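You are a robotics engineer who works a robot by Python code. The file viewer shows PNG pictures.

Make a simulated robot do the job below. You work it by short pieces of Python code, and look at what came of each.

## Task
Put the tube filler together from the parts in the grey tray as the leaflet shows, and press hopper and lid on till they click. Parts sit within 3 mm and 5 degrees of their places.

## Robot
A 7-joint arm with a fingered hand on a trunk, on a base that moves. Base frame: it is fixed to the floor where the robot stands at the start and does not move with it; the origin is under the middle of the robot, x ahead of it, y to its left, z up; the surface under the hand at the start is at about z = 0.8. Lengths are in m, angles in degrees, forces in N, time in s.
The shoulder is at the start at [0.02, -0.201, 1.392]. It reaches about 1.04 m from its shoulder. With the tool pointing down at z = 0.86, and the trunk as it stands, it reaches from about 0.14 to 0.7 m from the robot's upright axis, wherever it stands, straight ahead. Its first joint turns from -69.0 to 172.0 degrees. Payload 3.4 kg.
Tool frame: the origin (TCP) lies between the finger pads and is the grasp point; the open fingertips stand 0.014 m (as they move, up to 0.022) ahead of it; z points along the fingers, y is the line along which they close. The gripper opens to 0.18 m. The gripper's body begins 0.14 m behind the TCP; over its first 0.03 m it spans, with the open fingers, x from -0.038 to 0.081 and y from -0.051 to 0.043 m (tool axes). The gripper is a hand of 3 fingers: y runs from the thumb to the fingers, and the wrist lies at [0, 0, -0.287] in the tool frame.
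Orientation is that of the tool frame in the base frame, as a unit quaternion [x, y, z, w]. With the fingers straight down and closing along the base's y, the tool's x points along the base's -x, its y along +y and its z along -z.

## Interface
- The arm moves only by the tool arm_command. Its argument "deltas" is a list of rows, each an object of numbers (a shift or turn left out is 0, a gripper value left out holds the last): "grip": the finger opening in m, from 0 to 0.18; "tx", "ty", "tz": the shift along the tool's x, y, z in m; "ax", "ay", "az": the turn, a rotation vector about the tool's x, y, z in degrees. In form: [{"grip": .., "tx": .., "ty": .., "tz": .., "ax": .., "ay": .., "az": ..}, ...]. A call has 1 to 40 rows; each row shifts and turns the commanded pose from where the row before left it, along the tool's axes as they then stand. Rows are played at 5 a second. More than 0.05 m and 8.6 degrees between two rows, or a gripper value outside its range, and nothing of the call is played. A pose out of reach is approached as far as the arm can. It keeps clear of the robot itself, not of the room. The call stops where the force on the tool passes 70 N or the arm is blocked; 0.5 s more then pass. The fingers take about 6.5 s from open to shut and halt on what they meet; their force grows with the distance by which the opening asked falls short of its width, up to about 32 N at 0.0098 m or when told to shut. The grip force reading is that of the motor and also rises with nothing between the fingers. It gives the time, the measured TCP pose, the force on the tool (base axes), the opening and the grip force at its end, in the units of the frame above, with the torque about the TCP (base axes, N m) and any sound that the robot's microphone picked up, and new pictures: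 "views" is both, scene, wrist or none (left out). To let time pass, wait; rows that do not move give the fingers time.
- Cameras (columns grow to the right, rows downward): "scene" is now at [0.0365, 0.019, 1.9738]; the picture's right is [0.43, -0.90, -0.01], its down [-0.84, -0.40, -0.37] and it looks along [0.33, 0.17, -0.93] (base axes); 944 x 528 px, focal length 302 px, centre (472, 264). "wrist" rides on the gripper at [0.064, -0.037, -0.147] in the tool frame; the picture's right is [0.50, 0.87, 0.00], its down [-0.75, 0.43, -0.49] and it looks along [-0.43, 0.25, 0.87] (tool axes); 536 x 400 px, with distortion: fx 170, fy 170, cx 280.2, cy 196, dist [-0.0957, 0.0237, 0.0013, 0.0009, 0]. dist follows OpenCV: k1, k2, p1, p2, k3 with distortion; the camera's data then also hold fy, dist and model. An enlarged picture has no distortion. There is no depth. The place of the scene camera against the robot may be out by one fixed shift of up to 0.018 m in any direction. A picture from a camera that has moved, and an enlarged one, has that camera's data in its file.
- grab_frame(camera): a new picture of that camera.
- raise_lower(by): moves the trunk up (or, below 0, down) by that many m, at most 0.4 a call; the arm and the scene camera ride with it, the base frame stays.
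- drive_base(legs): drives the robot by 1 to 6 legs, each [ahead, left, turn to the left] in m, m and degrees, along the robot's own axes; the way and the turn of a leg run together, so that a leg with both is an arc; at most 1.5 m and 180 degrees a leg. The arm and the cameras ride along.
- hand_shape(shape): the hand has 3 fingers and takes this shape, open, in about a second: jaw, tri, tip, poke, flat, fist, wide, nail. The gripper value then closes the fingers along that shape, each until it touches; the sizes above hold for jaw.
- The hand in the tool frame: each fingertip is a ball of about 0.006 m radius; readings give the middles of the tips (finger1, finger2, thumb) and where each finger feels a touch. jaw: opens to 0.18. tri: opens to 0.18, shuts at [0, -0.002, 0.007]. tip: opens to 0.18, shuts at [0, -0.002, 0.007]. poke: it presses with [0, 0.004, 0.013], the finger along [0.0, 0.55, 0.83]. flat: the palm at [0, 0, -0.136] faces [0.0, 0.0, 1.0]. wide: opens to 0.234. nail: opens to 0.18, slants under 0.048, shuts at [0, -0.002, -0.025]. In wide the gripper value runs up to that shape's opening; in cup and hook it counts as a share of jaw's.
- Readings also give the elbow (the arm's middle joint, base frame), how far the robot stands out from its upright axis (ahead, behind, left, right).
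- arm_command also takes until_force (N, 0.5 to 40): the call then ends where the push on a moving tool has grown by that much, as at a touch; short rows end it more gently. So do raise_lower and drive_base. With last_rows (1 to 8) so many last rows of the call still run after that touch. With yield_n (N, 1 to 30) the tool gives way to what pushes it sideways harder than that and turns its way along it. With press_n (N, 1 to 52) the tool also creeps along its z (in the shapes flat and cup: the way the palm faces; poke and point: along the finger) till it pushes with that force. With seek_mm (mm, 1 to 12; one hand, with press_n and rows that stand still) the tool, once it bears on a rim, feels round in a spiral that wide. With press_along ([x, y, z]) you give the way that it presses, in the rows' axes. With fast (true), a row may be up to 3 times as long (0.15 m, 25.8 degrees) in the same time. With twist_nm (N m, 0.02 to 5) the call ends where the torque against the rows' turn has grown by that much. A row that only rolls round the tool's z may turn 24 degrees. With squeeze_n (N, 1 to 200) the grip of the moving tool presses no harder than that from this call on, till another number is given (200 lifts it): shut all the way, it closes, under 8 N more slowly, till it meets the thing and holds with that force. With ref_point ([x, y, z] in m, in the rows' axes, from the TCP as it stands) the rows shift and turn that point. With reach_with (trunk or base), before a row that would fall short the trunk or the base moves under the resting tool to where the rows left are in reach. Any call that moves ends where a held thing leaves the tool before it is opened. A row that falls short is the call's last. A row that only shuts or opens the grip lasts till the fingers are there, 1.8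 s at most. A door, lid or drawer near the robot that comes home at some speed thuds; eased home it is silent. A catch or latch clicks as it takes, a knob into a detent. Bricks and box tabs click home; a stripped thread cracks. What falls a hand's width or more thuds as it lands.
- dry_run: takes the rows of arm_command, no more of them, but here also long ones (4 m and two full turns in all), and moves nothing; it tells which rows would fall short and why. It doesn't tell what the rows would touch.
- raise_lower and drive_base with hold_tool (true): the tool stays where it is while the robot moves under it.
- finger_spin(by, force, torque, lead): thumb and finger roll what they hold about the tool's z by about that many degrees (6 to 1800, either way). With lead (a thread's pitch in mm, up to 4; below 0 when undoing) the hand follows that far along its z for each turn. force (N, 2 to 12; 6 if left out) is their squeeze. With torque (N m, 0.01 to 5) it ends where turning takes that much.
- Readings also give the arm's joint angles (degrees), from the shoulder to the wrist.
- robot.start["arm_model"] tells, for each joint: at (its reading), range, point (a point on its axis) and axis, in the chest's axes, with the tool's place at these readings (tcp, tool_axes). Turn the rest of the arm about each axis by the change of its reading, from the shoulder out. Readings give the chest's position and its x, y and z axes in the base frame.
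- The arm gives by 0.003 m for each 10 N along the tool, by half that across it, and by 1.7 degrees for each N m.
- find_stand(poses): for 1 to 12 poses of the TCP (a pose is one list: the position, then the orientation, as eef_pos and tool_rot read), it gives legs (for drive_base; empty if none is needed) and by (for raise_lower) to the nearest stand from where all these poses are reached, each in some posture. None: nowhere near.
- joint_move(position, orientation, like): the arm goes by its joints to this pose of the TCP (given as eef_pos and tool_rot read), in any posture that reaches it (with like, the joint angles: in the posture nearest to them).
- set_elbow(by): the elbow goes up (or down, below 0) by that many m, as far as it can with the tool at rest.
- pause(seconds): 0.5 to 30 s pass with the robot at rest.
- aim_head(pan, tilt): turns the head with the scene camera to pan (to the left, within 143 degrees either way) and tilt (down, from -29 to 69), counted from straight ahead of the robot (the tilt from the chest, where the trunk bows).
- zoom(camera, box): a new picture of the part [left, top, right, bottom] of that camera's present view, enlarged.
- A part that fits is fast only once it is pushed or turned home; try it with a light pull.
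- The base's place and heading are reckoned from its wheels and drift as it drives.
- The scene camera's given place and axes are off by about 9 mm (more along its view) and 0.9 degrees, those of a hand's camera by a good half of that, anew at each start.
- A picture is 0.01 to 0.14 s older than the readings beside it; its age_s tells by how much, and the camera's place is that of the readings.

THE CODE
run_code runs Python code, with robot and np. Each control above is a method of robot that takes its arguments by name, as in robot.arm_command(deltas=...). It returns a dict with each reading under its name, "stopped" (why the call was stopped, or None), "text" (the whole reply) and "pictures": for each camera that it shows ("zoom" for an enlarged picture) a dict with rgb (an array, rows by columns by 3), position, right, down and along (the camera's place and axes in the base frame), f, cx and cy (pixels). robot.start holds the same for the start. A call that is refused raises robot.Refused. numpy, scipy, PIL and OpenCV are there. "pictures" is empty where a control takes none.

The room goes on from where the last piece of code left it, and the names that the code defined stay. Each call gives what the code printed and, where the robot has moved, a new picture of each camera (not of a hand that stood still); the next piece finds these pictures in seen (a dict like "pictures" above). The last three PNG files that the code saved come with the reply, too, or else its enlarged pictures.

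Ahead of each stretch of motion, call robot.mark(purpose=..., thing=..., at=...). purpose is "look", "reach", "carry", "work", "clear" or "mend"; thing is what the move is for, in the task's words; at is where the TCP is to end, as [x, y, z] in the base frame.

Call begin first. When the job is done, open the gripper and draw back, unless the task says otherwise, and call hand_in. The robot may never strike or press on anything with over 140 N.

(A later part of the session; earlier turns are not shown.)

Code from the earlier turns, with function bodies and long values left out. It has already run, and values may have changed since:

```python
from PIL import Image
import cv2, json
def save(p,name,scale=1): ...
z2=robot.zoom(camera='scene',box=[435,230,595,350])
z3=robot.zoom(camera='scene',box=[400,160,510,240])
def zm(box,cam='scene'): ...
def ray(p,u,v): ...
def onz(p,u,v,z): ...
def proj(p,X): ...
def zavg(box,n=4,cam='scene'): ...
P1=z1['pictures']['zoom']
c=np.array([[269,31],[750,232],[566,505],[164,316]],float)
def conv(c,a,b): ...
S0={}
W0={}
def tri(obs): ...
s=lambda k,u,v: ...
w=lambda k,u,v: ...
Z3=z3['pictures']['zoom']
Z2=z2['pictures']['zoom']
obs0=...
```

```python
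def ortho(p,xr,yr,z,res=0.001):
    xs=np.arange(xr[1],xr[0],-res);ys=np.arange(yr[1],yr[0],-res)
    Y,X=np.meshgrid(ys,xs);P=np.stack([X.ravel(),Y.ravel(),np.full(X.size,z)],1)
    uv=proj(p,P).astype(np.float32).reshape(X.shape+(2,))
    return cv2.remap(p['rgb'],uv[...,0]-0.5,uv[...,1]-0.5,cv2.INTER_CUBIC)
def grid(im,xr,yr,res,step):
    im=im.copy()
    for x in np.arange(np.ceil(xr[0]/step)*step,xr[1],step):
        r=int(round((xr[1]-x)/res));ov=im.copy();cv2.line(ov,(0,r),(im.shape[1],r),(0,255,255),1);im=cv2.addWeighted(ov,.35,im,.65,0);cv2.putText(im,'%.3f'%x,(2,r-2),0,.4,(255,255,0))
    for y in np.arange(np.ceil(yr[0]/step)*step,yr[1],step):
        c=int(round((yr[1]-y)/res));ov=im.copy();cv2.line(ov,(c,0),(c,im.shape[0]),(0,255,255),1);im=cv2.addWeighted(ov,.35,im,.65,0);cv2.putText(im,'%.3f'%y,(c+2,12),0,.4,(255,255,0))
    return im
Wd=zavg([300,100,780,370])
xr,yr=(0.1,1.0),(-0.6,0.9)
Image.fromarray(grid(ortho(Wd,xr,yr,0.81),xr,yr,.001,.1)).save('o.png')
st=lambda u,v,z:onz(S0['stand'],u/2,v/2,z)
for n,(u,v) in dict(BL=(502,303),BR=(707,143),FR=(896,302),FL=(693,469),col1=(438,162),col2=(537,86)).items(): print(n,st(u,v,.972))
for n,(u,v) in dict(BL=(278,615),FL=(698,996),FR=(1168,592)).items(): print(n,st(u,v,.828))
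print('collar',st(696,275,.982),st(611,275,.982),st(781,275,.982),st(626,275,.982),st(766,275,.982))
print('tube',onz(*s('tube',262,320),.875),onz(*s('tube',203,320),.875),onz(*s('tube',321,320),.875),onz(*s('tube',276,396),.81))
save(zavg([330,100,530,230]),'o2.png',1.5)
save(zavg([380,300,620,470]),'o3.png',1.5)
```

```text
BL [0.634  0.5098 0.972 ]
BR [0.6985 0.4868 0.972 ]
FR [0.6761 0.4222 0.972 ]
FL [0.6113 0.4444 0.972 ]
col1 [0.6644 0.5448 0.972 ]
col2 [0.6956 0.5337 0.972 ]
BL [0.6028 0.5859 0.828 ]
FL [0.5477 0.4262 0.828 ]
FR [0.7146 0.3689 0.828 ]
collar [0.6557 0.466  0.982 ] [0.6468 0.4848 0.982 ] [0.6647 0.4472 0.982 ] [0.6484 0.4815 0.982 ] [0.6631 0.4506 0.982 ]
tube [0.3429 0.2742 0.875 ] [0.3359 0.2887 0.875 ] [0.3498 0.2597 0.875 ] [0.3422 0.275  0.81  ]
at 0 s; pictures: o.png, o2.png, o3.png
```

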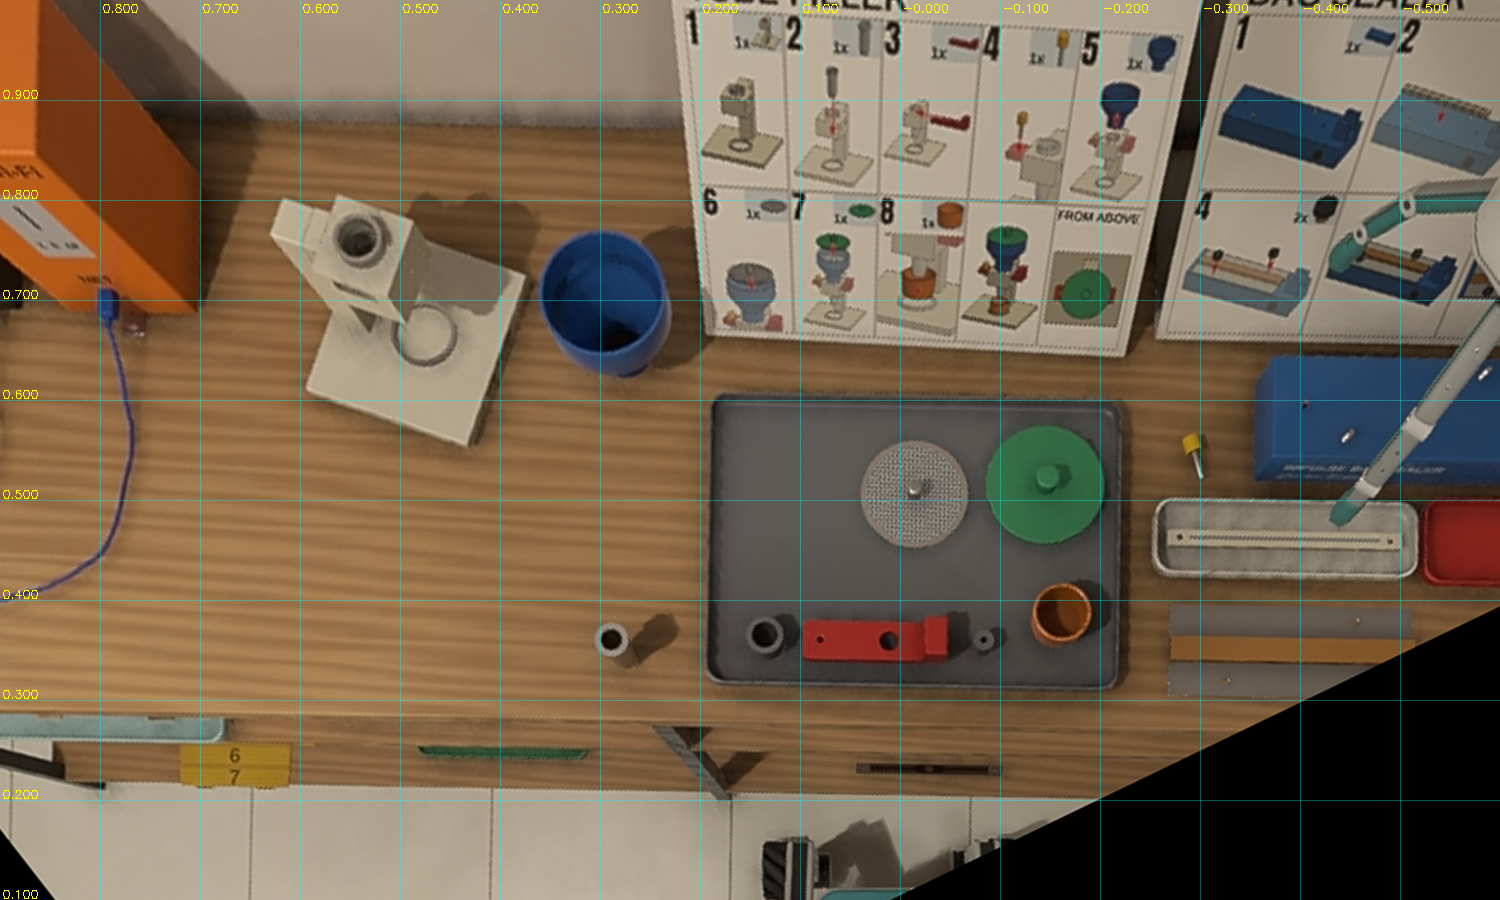

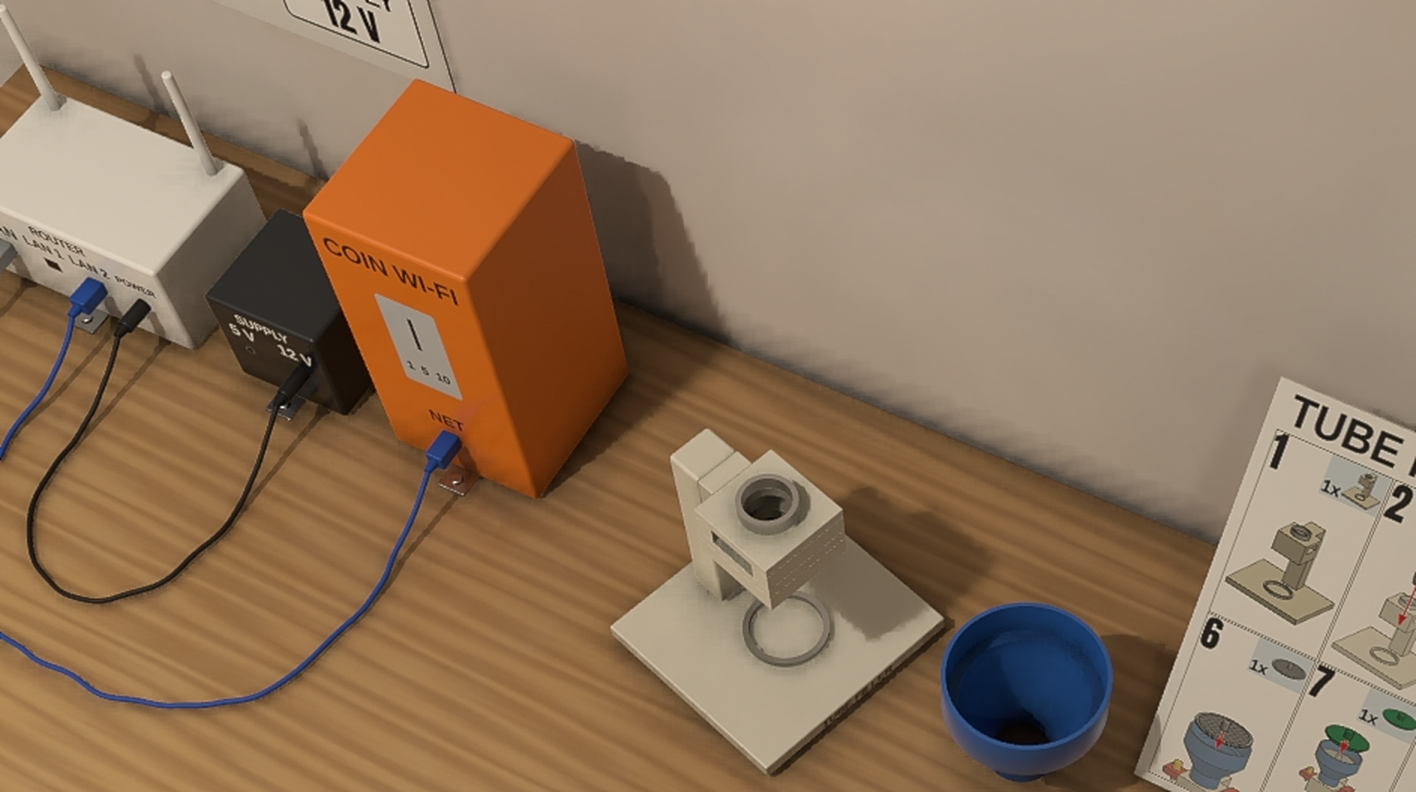

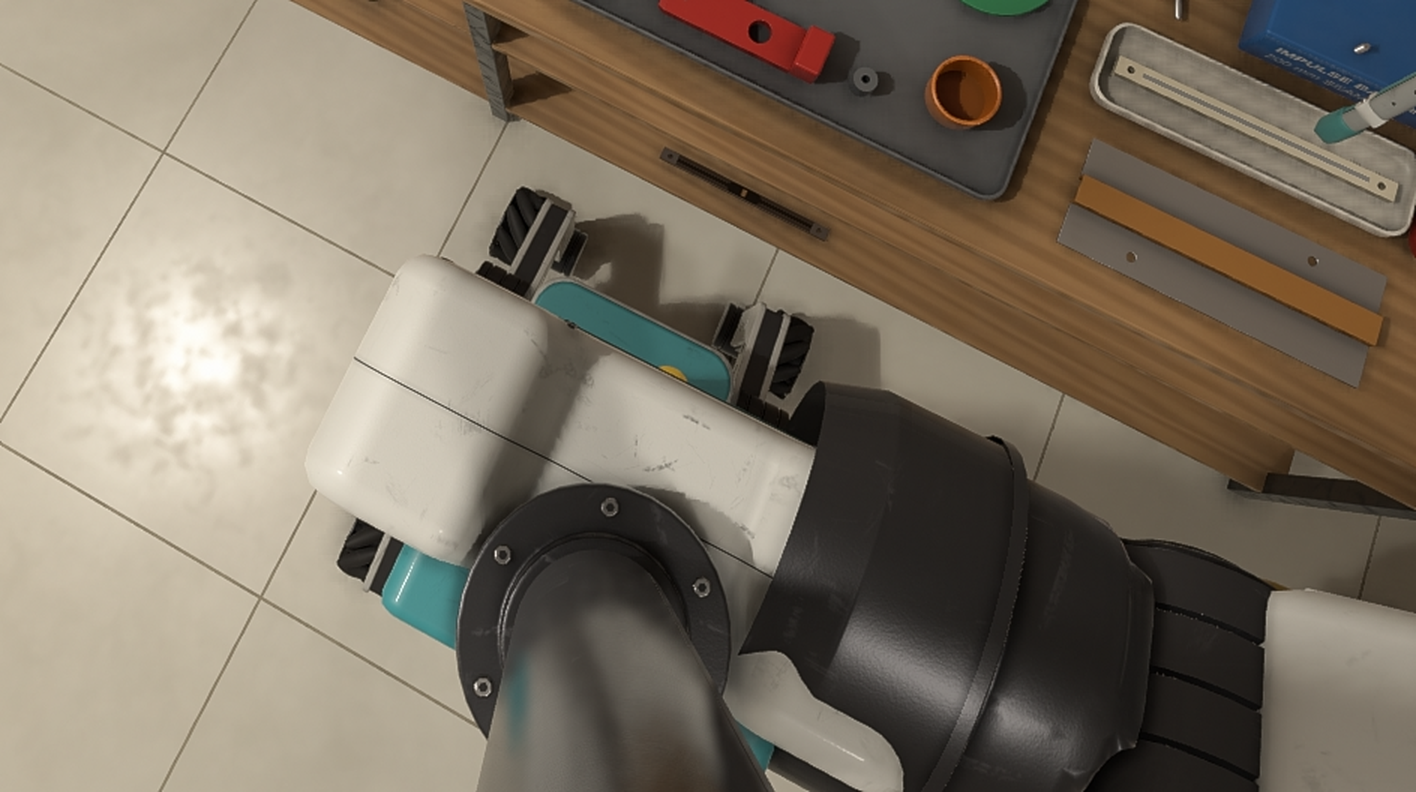

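```python
import time
from scipy.spatial.transform import Rotation as Rot, Slerp
from scipy.optimize import least_squares
AM=robot.start['arm_model']
def fk(q):
    R=np.eye(3);t=np.zeros(3);pts=[]
    for i in range(7):
        a=np.array(AM['axis'][i]);a=a/np.linalg.norm(a);p=np.array(AM['point'][i])
        pts.append(R@p+t)
        Ri=Rot.from_rotvec(a*np.radians(q[i]-AM['at'][i])).as_matrix()
        t=t+R@(p-Ri@p);R=R@Ri
    return R@np.array(AM['tcp'])+t,R@np.array(AM['tool_axes']).T,np.array(pts)
for q4 in [2,10,20,30,40,60,110]:
    q=list(AM['at']);q[3]=q4;_,_,pts=fk(q);print(q4,np.linalg.norm(pts[5]-pts[1]))
def Rz(a): return Rot.from_euler('z',a,degrees=True).as_matrix()
def Rax(ax,a): ax=np.array(ax,float);return Rot.from_rotvec(ax/np.linalg.norm(ax)*np.radians(a)).as_matrix()
RD=np.diag([-1.,1,-1])
def Q(R): return Rot.from_matrix(R).as_quat().tolist()
def P(p,R): return list(map(float,p))+Q(R)
poses=[P([.343,.274,.875],RD),P([.655,.466,1.0],RD),P([.655,.466,1.13],RD),P([.513,-.142,.83],RD),P([.649,.273,.9],RD)]
print(robot.find_stand(poses=poses))
print(robot.find_stand(poses=poses+[P([.555,-.29,.82],RD)]))
save(zavg([620,235,790,345]),'h1.png',1.5)
save(zavg([245,240,315,292],cam='wrist'),'h2.png',2)
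save(zavg([110,105,210,180],cam='wrist'),'h3.png',2)
```

```text
2 0.742899996613967
10 0.7402577918333076
20 0.7319013790146025
30 0.7179916918709809
40 0.6986356005972836
60 0.6442206279254626
110 0.4281574690020828
{'stopped': None, 'text': 'legs: [[0.0, 0.375, 0.0], [0.0, 0.0, 30.0]]\nby: 0.0', 'legs': [[0.0, 0.375, 0.0], [0.0, 0.0, 30.0]], 'by': 0.0, 'pictures': {}}
{'stopped': None, 'text': 'legs: [[0.0, 0.15, 0.0], [0.0, 0.0, 60.0]]\nby: 0.0', 'legs': [[0.0, 0.15, 0.0], [0.0, 0.0, 60.0]], 'by': 0.0, 'pictures': {}}
at 0 s; pictures: scene, wrist, h1.png, h2.png, h3.png
```

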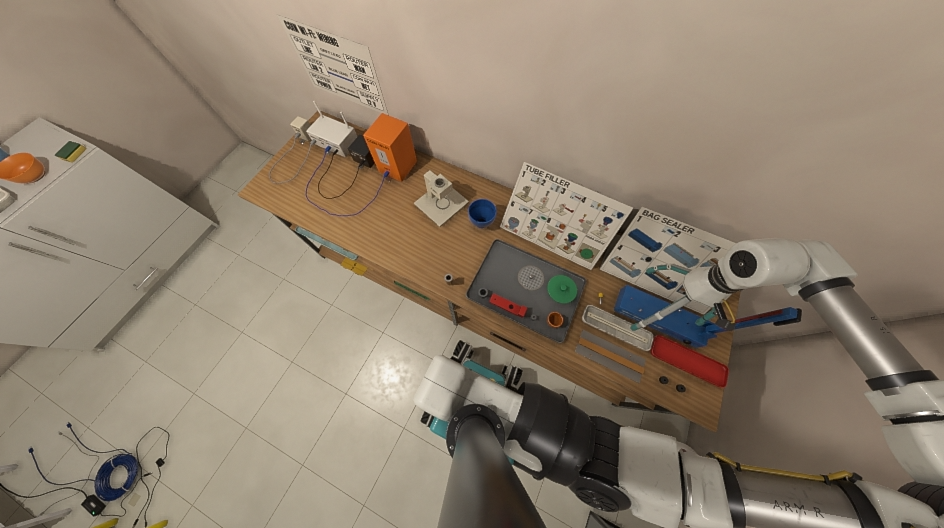

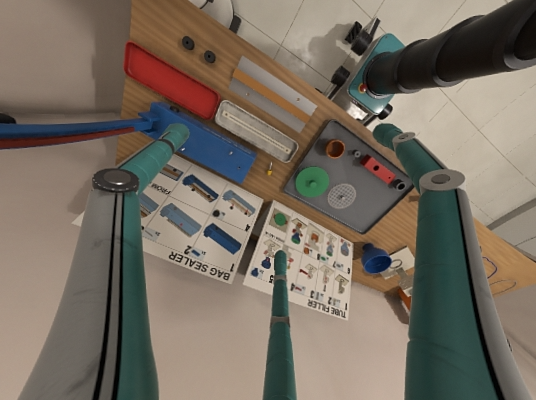

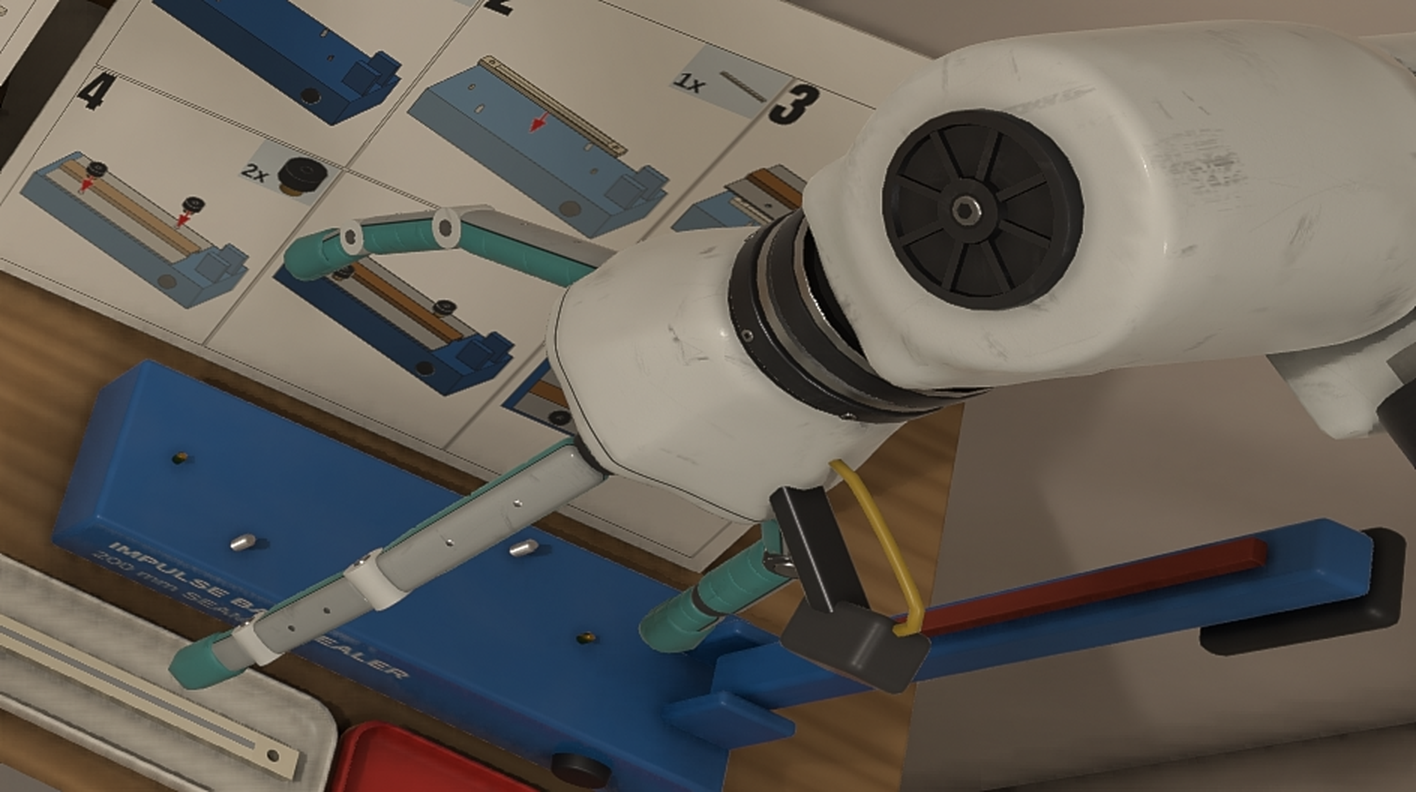

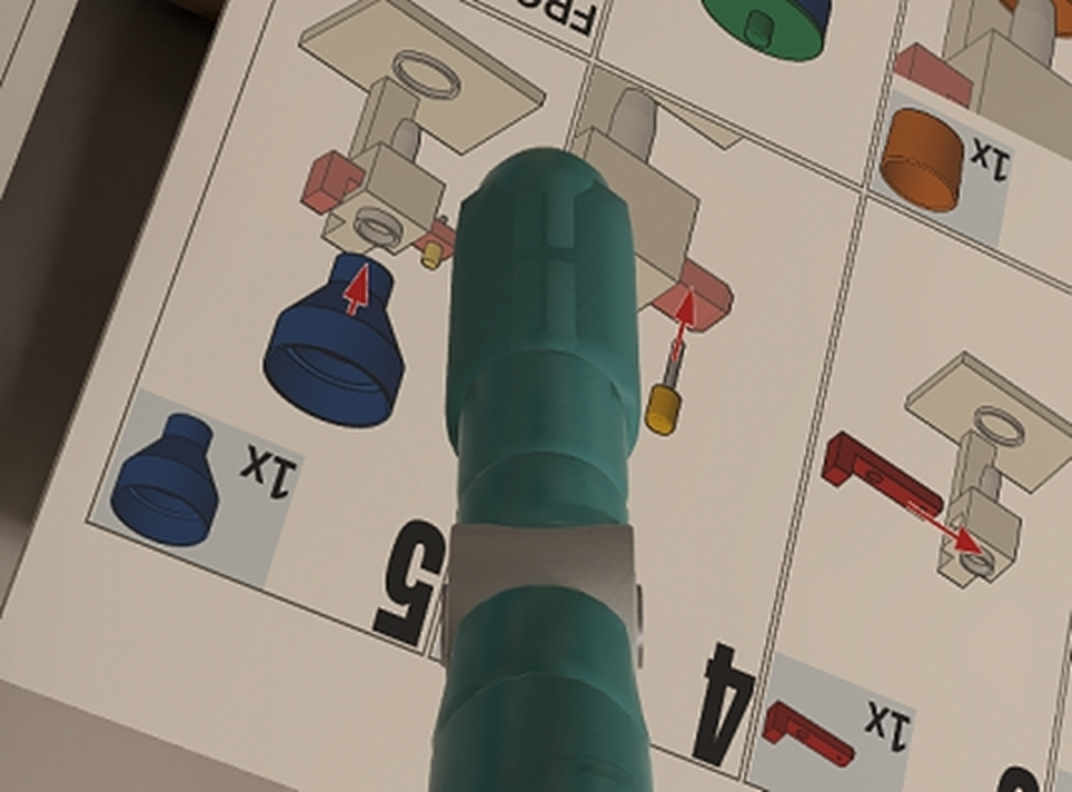

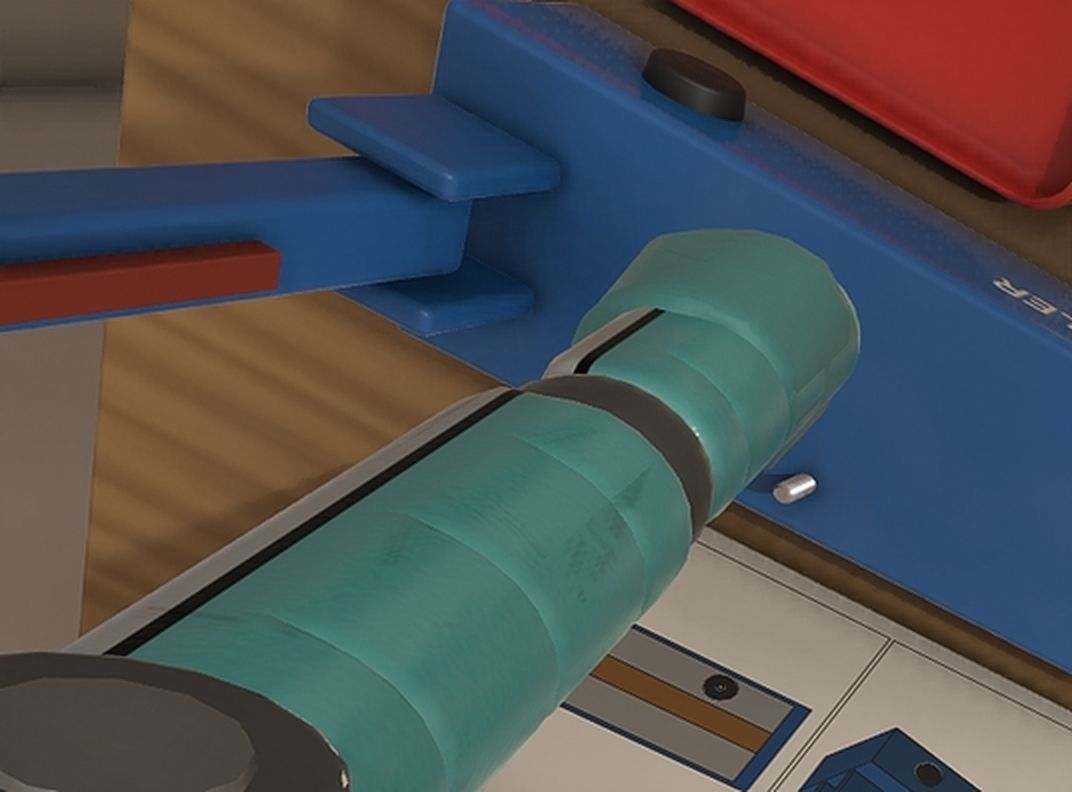

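```python
def full(cam): return robot.grab_frame(camera=cam)['pictures'][cam]
def zat(cam,X,w=None,n=2,F=None):
    F=F or full(cam);H,W=F['rgb'].shape[:2]
    w=w or W/6.;h=w*H/W
    u,v=proj(F,X)[0];l=min(max(u-w/2,0),W-w);t=min(max(v-h/2,0),H-h)
    p=zavg([int(round(l)),int(round(t)),int(round(l+w)),int(round(t+h))],n,cam);p['cam']=cam;return p
U1=zavg([420,300,580,390]);U2=zavg([320,10,440,130],cam='wrist')
save(U1,'u1.png',1.5);save(U2,'u2.png',2)
S0['poster']=zavg([255,5,440,125]);save(S0['poster'],'u3.png',1.5)
for k in S0:S0[k]['cam']='scene'
for k in W0:W0[k]['cam']='wrist'
S0['tray']=zat('scene',[.45,0,.83],n=4)
W0['t1']=zat('wrist',[.416-.0826,-.3288+.048,1.207]);W0['t2']=zat('wrist',[.416+.0826,-.3288+.048,1.207]);W0['t3']=zat('wrist',[.416,-.3288-.096,1.207])
```

```text
at 0 s; pictures: u1.png, u2.png, u3.png
```

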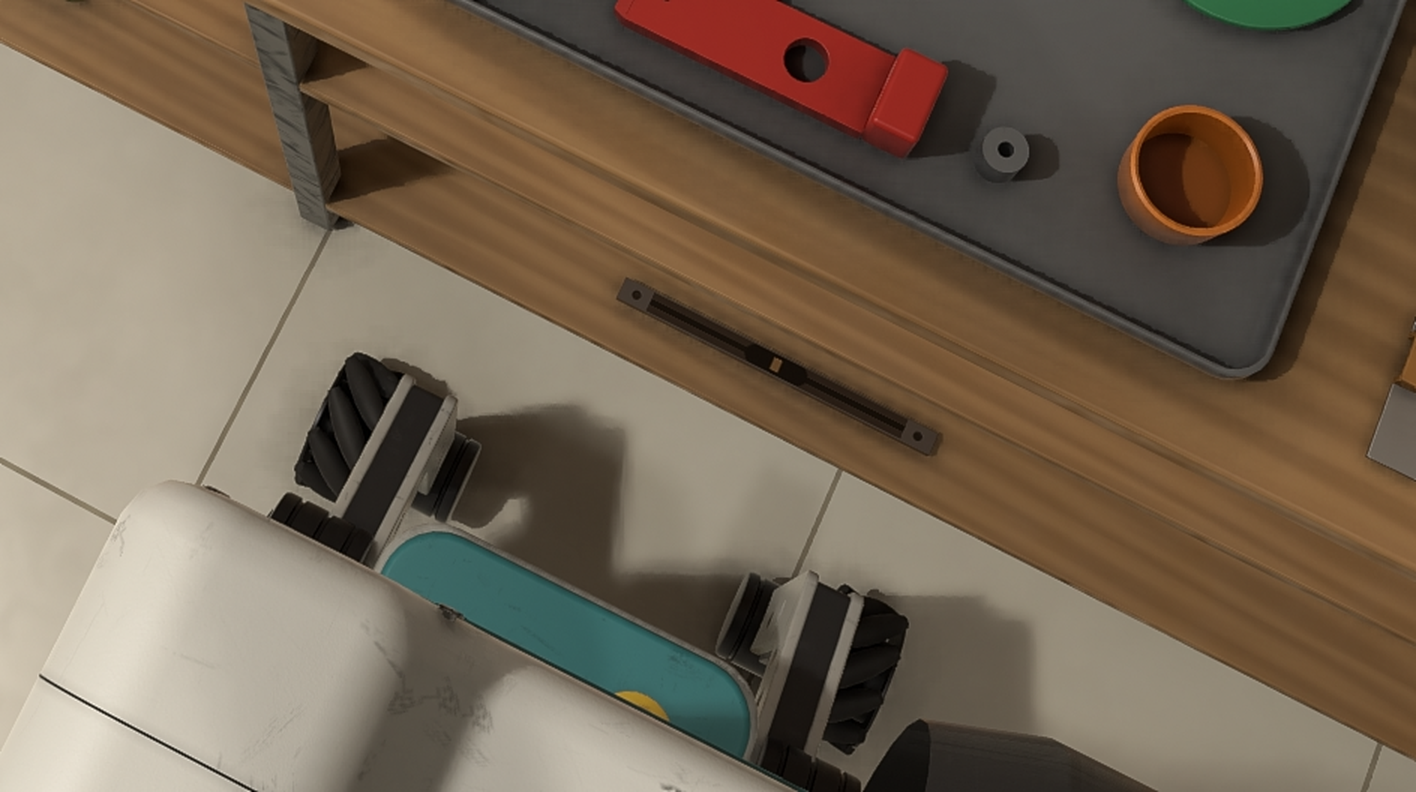

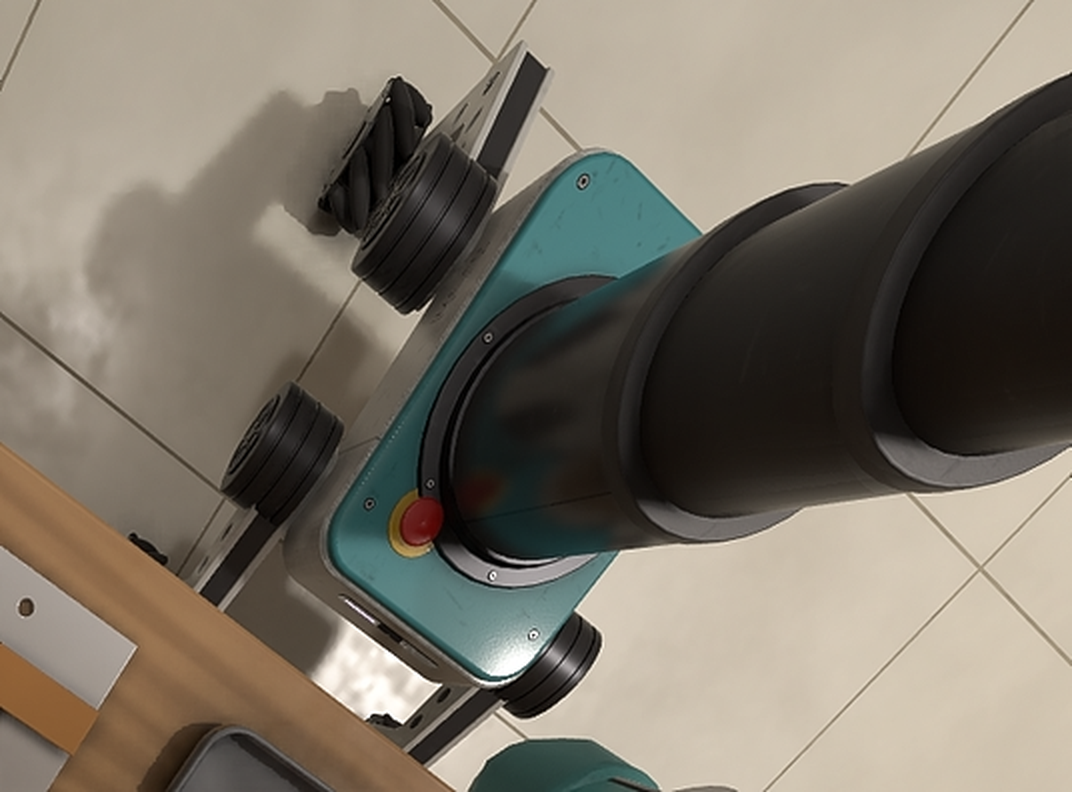

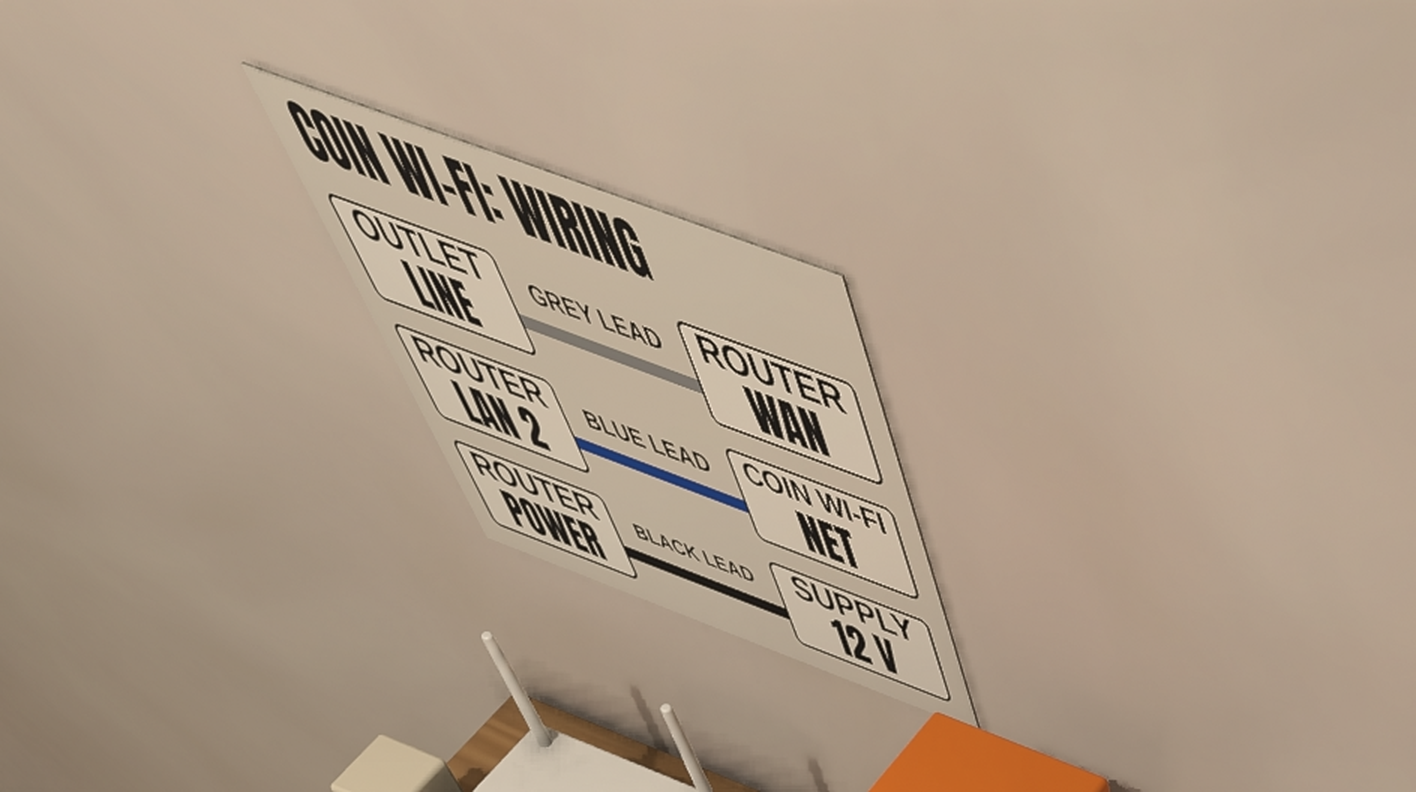

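```python
for n,(u,v,z) in dict(legFL=(301,219,0),legFR=(329,230,0),legtopL=(246,5,.75),wheelL=(358,352,.06),wheelL2=(413,378,.1),wheelL3=(456,398,.1),wheelR=(907,617,.06),wheelR2=(863,597,.1),shelf=(326,207,.12),shelf2=(1416,755,.12),edge=(700,235,.805),edge2=(1400,570,.805)).items(): print(n,onz(U1,u/1.5,v/1.5,z))
W0['leaf']=zavg([235,190,365,330],2,'wrist');W0['leaf']['cam']='wrist';save(W0['leaf'],'a.png',2)
W0['seal']=zavg([0,70,290,290],2,'wrist');W0['seal']['cam']='wrist';save(W0['seal'],'b.png',2)
```

```text
legFL [0.3122 0.2962 0.    ]
legFR [0.3139 0.2739 0.    ]
legtopL [0.2861 0.2602 0.75  ]
wheelL [0.238  0.2091 0.06  ]
wheelL2 [0.2345 0.1633 0.1   ]
wheelL3 [0.2353 0.1308 0.1   ]
wheelR [ 0.242  -0.2055  0.06  ]
wheelR2 [ 0.2367 -0.1697  0.1   ]
shelf [0.3104 0.2674 0.12  ]
shelf2 [ 0.2998 -0.5258  0.12  ]
edge [0.2691 0.0228 0.805 ]
edge2 [ 0.2682 -0.2961  0.805 ]
at 0 s; pictures: a.png, b.png
```

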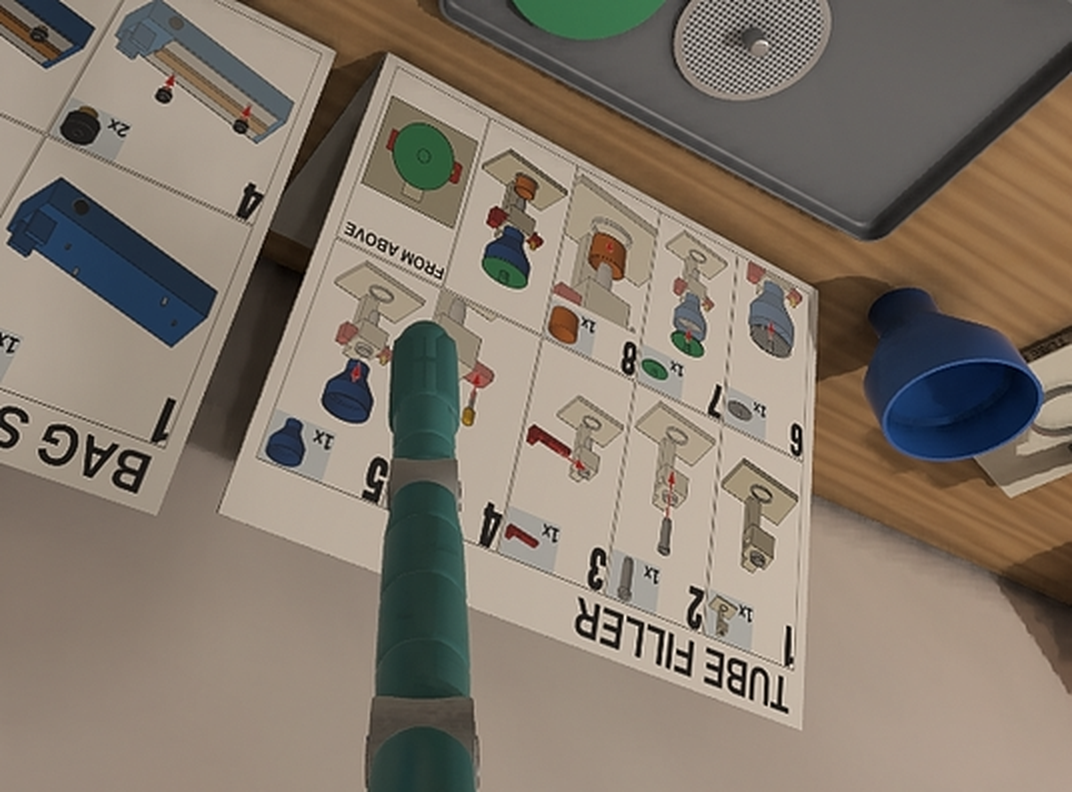

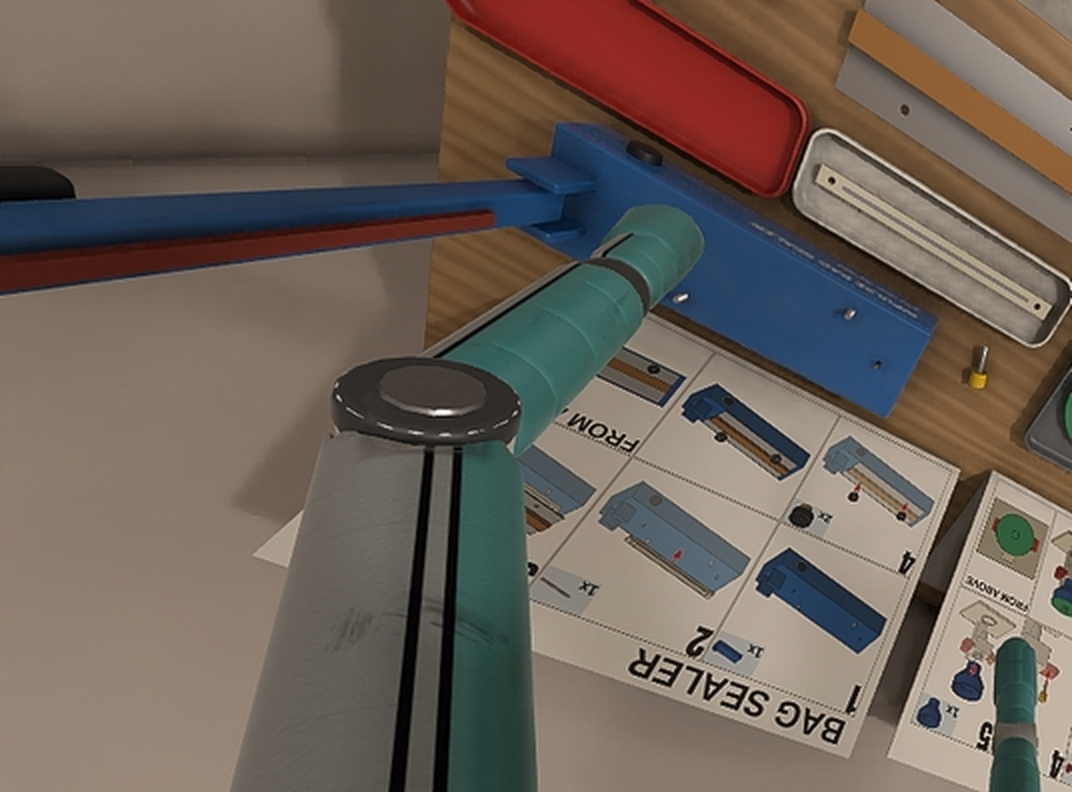

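```python
for a,b in zip(c,[(802,729),(217,511),(387,53),(817,290)]): print(tri([(P1,*a),w('leaf',*b)]))
print(tri([(P1,789,228),w('leaf',156,515)]))
print('sealer',tri([s('pin',1232,283),w('seal',889,417)]),tri([s('pin',1136,591),w('seal',934,327)]))
Image.fromarray(grid(ortho(W0['c'],(.48,.60),(-.36,-.23),.815,.00015),(.48,.60),(-.36,-.23),.00015,.01)).save('a.png')
Image.fromarray(grid(ortho(S0['slide'],(.30,.41),(-.1,.12),.829,.00015),(.30,.41),(-.1,.12),.00015,.01)).save('b.png')
```

```text
(array([0.813 , 0.1831, 1.0776]), [0.0037, 0.0037])
(array([ 0.7944, -0.2327,  1.0738]), [0.0033, 0.0033])
(array([ 0.6465, -0.2244,  0.8132]), [0.0027, 0.0027])
(array([0.6663, 0.1934, 0.8176]), [0.0032, 0.0032])
(array([ 0.8101, -0.2594,  1.0756]), [0.0038, 0.0038])
sealer (array([ 0.6154, -0.3544,  0.868 ]), [0.0016, 0.0016]) (array([ 0.5178, -0.3547,  0.8659]), [0.0021, 0.0021])
at 0 s; pictures: a.png, b.png
```

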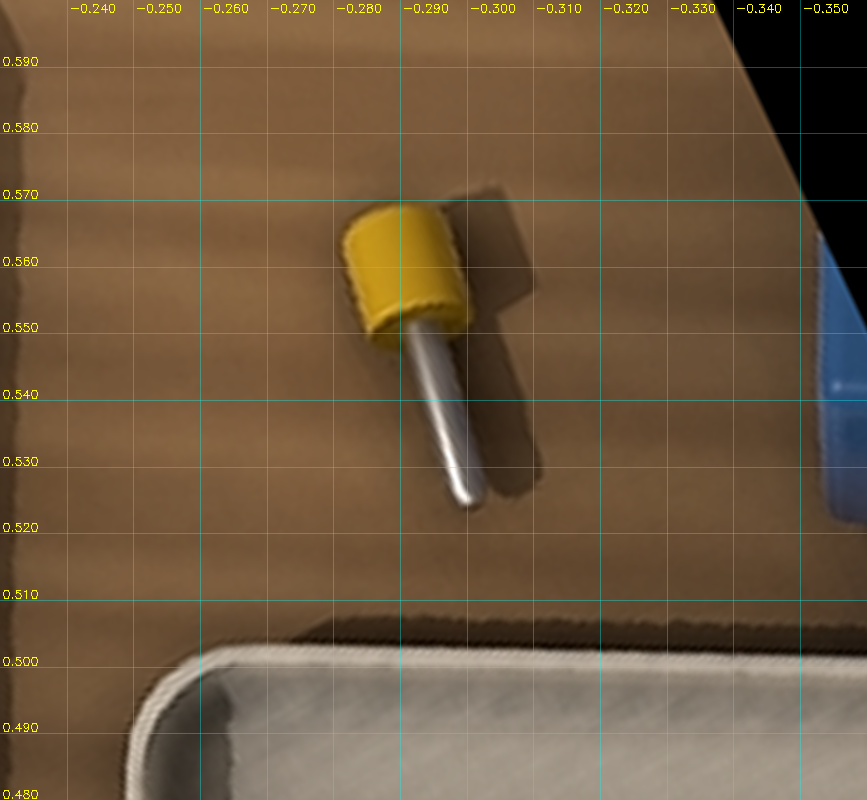

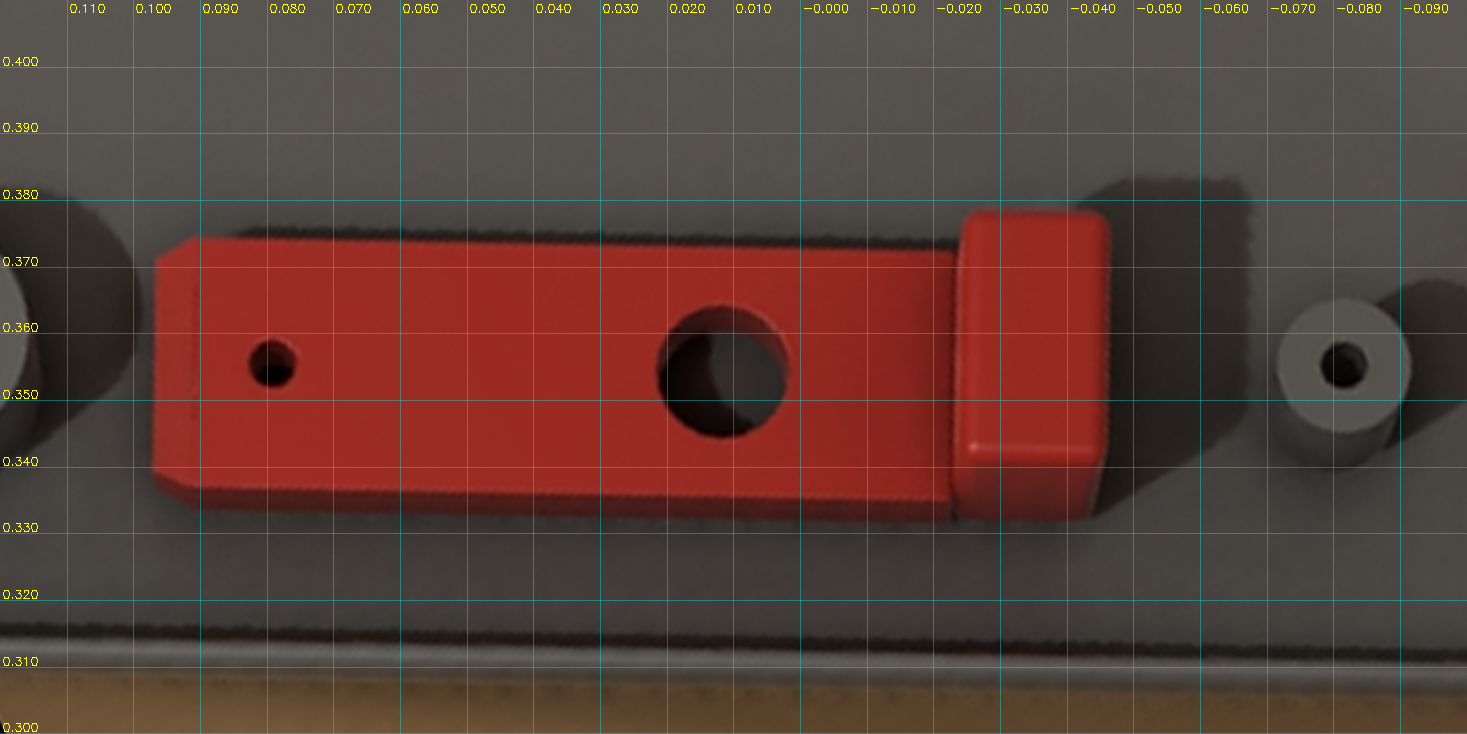

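```python
RNG=np.array(AM['range'])
def ik(p,R,chestp,chestR,q0,wq=0.002):
    pc=chestR.T@(np.array(p)-chestp);Rc=chestR.T@R;q0=np.clip(np.array(q0,float),RNG[:,0]+.1,RNG[:,1]-.1)
    def f(q):
        t,Rr,_=fk(q)
        m=np.maximum(0,20-np.minimum(q-RNG[:,0],RNG[:,1]-q))
        return np.r_[(t-pc),0.3*Rot.from_matrix(Rc.T@Rr).as_rotvec(),wq*np.radians(q-q0),wq*.7*np.radians(m)]
    r=least_squares(f,q0,bounds=(RNG[:,0],RNG[:,1]),x_scale=50.)
    return r.x,np.linalg.norm(r.fun[:6])
def simpath(keys,cp,cR,q,n=10):
    p0,R0,_=fk(q);p0=cR@p0+cp;R0=cR@R0
    for name,p1,R1 in keys:
        sl=Slerp([0,1],Rot.from_matrix([R0,R1]));e=0;tr=np.zeros(7)
        for t in np.linspace(0,1,n+1)[1:]:
            qn,er=ik(p0+(np.array(p1)-p0)*t,sl(t).as_matrix(),cp,cR,q);e=max(e,er);tr+=abs(qn-q);q=qn
        print('%-10s'%name,np.round(q).astype(int),'err %.4f'%e,'elbow',np.round(cR@fk(q)[2][3]+cp,2),'maxtravel',int(tr.max()))
        p0=np.array(p1);R0=R1
    return q
def lean(head,th): # tool z leans towards heading 'head' by th
    return Rax([np.sin(np.radians(head)),-np.cos(np.radians(head)),0],th)
q=simpath([('tubepick',[.343,.274,.875],Rz(40)@RD),('up',[.42,.1,1.08],Rz(10)@RD)],np.array(robot.start['chest position']),np.eye(3),AM['at'])
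Rpin=lean(15.6,-15)@Rz(105.6)@RD
keys=[('tubein',[.655,.466,.995],Rz(40)@RD),('slidepick',[.355,-.035,.842],Rz(-30)@RD),('up',[.45,.1,1.05],Rz(0)@RD),('slidepre',[.8145,.41,.98],Rz(40.7)@RD),('slidein',[.71,.447,.98],Rz(40.7)@RD),
('pinpick',[.56,-.29,.822],Rpin),('up',[.55,0,1.05],lean(15.6,30)@Rpin),('pinin',[.603,.484,.99],lean(15.6,90)@Rpin),('hopper',[.649,.273,.91],Rz(40)@RD),('hopin',[.655,.466,1.07],Rz(40)@RD),('sieve',[.506,-.0135,.83],Rz(10)@RD),('sievein',[.655,.466,1.11],Rz(40)@RD),('lid',[.513,-.1425,.835],Rz(10)@RD),('lidin',[.655,.466,1.11],Rz(40)@RD),('cup',[.378,-.156,.84],lean(-30,33)@Rz(-20)@RD),('cupin',[.665,.443,.85],lean(25,33)@Rz(35)@RD)]
for hd,x0,ys,z in [(70,-.025,.19,1.39),(70,-.025,.19,1.27),(60,-.04,.21,1.27)]:
    sh=Rz(hd)@np.array([.0173,-.1935,0]);cp=np.array([x0,ys-sh[1],z]);print(hd,cp,cp+sh)
    simpath(keys,cp,Rz(hd),AM['at'])
```

```text
tubepick   [-66 147  45 124 -82  28 127] err 0.3296 elbow [ 0.34 -0.39  1.51] maxtravel 57
up         [-66 147  61 115 -75  54 153] err 0.3061 elbow [ 0.33 -0.39  1.52] maxtravel 26
70 [-0.025   0.2399  1.39  ] [0.1627 0.19   1.39  ]
tubein     [-49 107  16  79 -70  60 113] err 0.0000 elbow [0.54 0.17 1.45] maxtravel 31
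slidepick  [ -66   -8   64  117 -125   78  129] err 0.0000 elbow [ 0.02 -0.13  1.22] maxtravel 115
up         [ -59   22   83  132 -109  112  131] err 0.0000 elbow [ 0.22 -0.15  1.21] maxtravel 34
slidepre   [-66 120  -7  48 -17  56  69] err 0.0006 elbow [0.54 0.25 1.44] maxtravel 98
slidein    [-50 125 -16  73 -26  43  84] err 0.0000 elbow [0.53 0.25 1.51] maxtravel 25
pinpick    [ -14   75 -141   55   71   61  -88] err 0.0001 elbow [0.49 0.02 1.28] maxtravel 172
up         [  -4  140 -100  138  112   22 -154] err 0.0000 elbow [0.42 0.11 1.67] maxtravel 83
pinin      [ -66  135  -15  130  164   90 -172] err 0.1589 elbow [0.51 0.34 1.47] maxtravel 85
hopper     [-47 130 -29 105 155 -13 -91] err 0.1527 elbow [0.51 0.27 1.54] maxtravel 102
hopin      [-35 140 -13  99 144 -40 -67] err 0.0000 elbow [0.47 0.28 1.61] maxtravel 26
sieve      [-35 108 -69 118 130  20 -65] err 0.0000 elbow [0.54 0.12 1.46] maxtravel 59
sievein    [-28 137 -12 100 137 -47 -63] err 0.0000 elbow [0.47 0.24 1.62] maxtravel 66
lid        [  -1  101 -117  106   96   28  -43] err 0.0001 elbow [0.52 0.05 1.44] maxtravel 104
lidin      [-25 131  -9 101 129 -51 -57] err 0.0000 elbow [0.48 0.22 1.61] maxtravel 107
cup        [  -3   79 -136  117  -29  -80  130] err 0.0001 elbow [0.5  0.04 1.3 ] maxtravel 186
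cupin      [ 38  83 -92 108  14 -48  17] err 0.0000 elbow [0.53 0.1  1.33] maxtravel 113
70 [-0.025   0.2399  1.27  ] [0.1627 0.19   1.27  ]
tubein     [-29 104  15  81 -75  78 115] err 0.0000 elbow [0.54 0.14 1.35] maxtravel 29
slidepick  [  20  130 -128  127  -94  -10  170] err 0.0001 elbow [ 0.42 -0.01  1.48] maxtravel 142
up         [ -66  147 -103  132 -102  -84  172] err 0.0614 elbow [0.48 0.37 1.4 ] maxtravel 85
slidepre   [-45 122 -17  51 -23  65  73] err 0.1252 elbow [0.53 0.23 1.39] maxtravel 150
slidein    [-31 128 -23  76 -30  54  87] err 0.0000 elbow [0.5  0.22 1.45] maxtravel 25
pinpick    [  76  130 -147   51  -41   62  -46] err 0.0000 elbow [ 0.37 -0.13  1.31] maxtravel 133
up         [ -45  147 -109  139   85   65 -125] err 0.0001 elbow [0.45 0.31 1.5 ] maxtravel 132
pinin      [ -54  143  -26  140  164   95 -172] err 0.1510 elbow [0.48 0.35 1.42] maxtravel 143
hopper     [  4 123 -49 117 110 -40 -59] err 0.1544 elbow [0.48 0.08 1.46] maxtravel 179
hopin      [-14 125  -4 100 123 -67 -53] err 0.0000 elbow [0.49 0.16 1.48] maxtravel 45
sieve      [-12 125 -93 131 109  15 -52] err 0.0001 elbow [0.49 0.11 1.46] maxtravel 89
sievein    [-13 131  -5  98 130 -68 -58] err 0.0000 elbow [0.47 0.17 1.51] maxtravel 87
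lid        [  42  136 -124  115  120  -18  -86] err 0.0000 elbow [ 0.37 -0.08  1.45] maxtravel 118
lidin      [-13 131  -5  98 130 -68 -58] err 0.0000 elbow [0.47 0.17 1.51] maxtravel 118
cup        [ -42   93 -107  129  -43  -84  131] err 0.0284 elbow [0.52 0.04 1.27] maxtravel 196
cupin      [-44 134 -32 117  -3 -29  72] err 0.0000 elbow [0.5  0.27 1.44] maxtravel 74
60 [-0.04    0.2918  1.27  ] [0.1362 0.21   1.27  ]
tubein     [-43 115  21  78 -66  72 108] err 0.0000 elbow [0.5  0.16 1.38] maxtravel 32
slidepick  [  39  139 -127  123  -70   13  132] err 0.0000 elbow [ 0.28 -0.09  1.47] maxtravel 148
up         [105 140 -82 125 -89 112 135] err 0.0233 elbow [ 0.24 -0.16  1.2 ] maxtravel 134
slidepre   [ 91  65 -95  35 -86  88  79] err 0.0000 elbow [0.52 0.21 1.28] maxtravel 90
slidein    [ 93  74 -95  66 -88  88 101] err 0.0000 elbow [0.52 0.15 1.28] maxtravel 30
pinpick    [ 102  125 -124   33  -85   82  -45] err 0.0000 elbow [ 0.33 -0.12  1.21] maxtravel 146
up         [ -66  147 -100  133   90   83 -124] err 0.0063 elbow [0.48 0.33 1.4 ] maxtravel 174
pinin      [ -58  147  -19  138  164   94 -172] err 0.1383 elbow [0.47 0.35 1.42] maxtravel 132
hopper     [ -8 120 -33 112 111 -44 -65] err 0.1422 elbow [0.46 0.08 1.45] maxtravel 172
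hopin      [-26 130   7  97 126 -66 -59] err 0.0000 elbow [0.46 0.18 1.48] maxtravel 40
sieve      [  3 126 -89 125 108  -3 -57] err 0.0000 elbow [0.42 0.04 1.47] maxtravel 96
sievein    [-23 133   7  94 130 -69 -62] err 0.0000 elbow [0.44 0.18 1.5 ] maxtravel 96
lid        [  37  129 -112  108  126  -24  -93] err 0.0000 elbow [ 0.34 -0.07  1.44] maxtravel 118
lidin      [-23 133   7  94 130 -69 -62] err 0.0000 elbow [0.44 0.19 1.5 ] maxtravel 118
cup        [  16  112 -147  124  -50  -62  114] err 0.0541 elbow [ 0.42 -0.02  1.39] maxtravel 308
cupin      [ 19  88 -55 120  29 -56  -7] err 0.0000 elbow [0.48 0.05 1.24] maxtravel 120
at 0 s; pictures: none, as the robot has not moved
```

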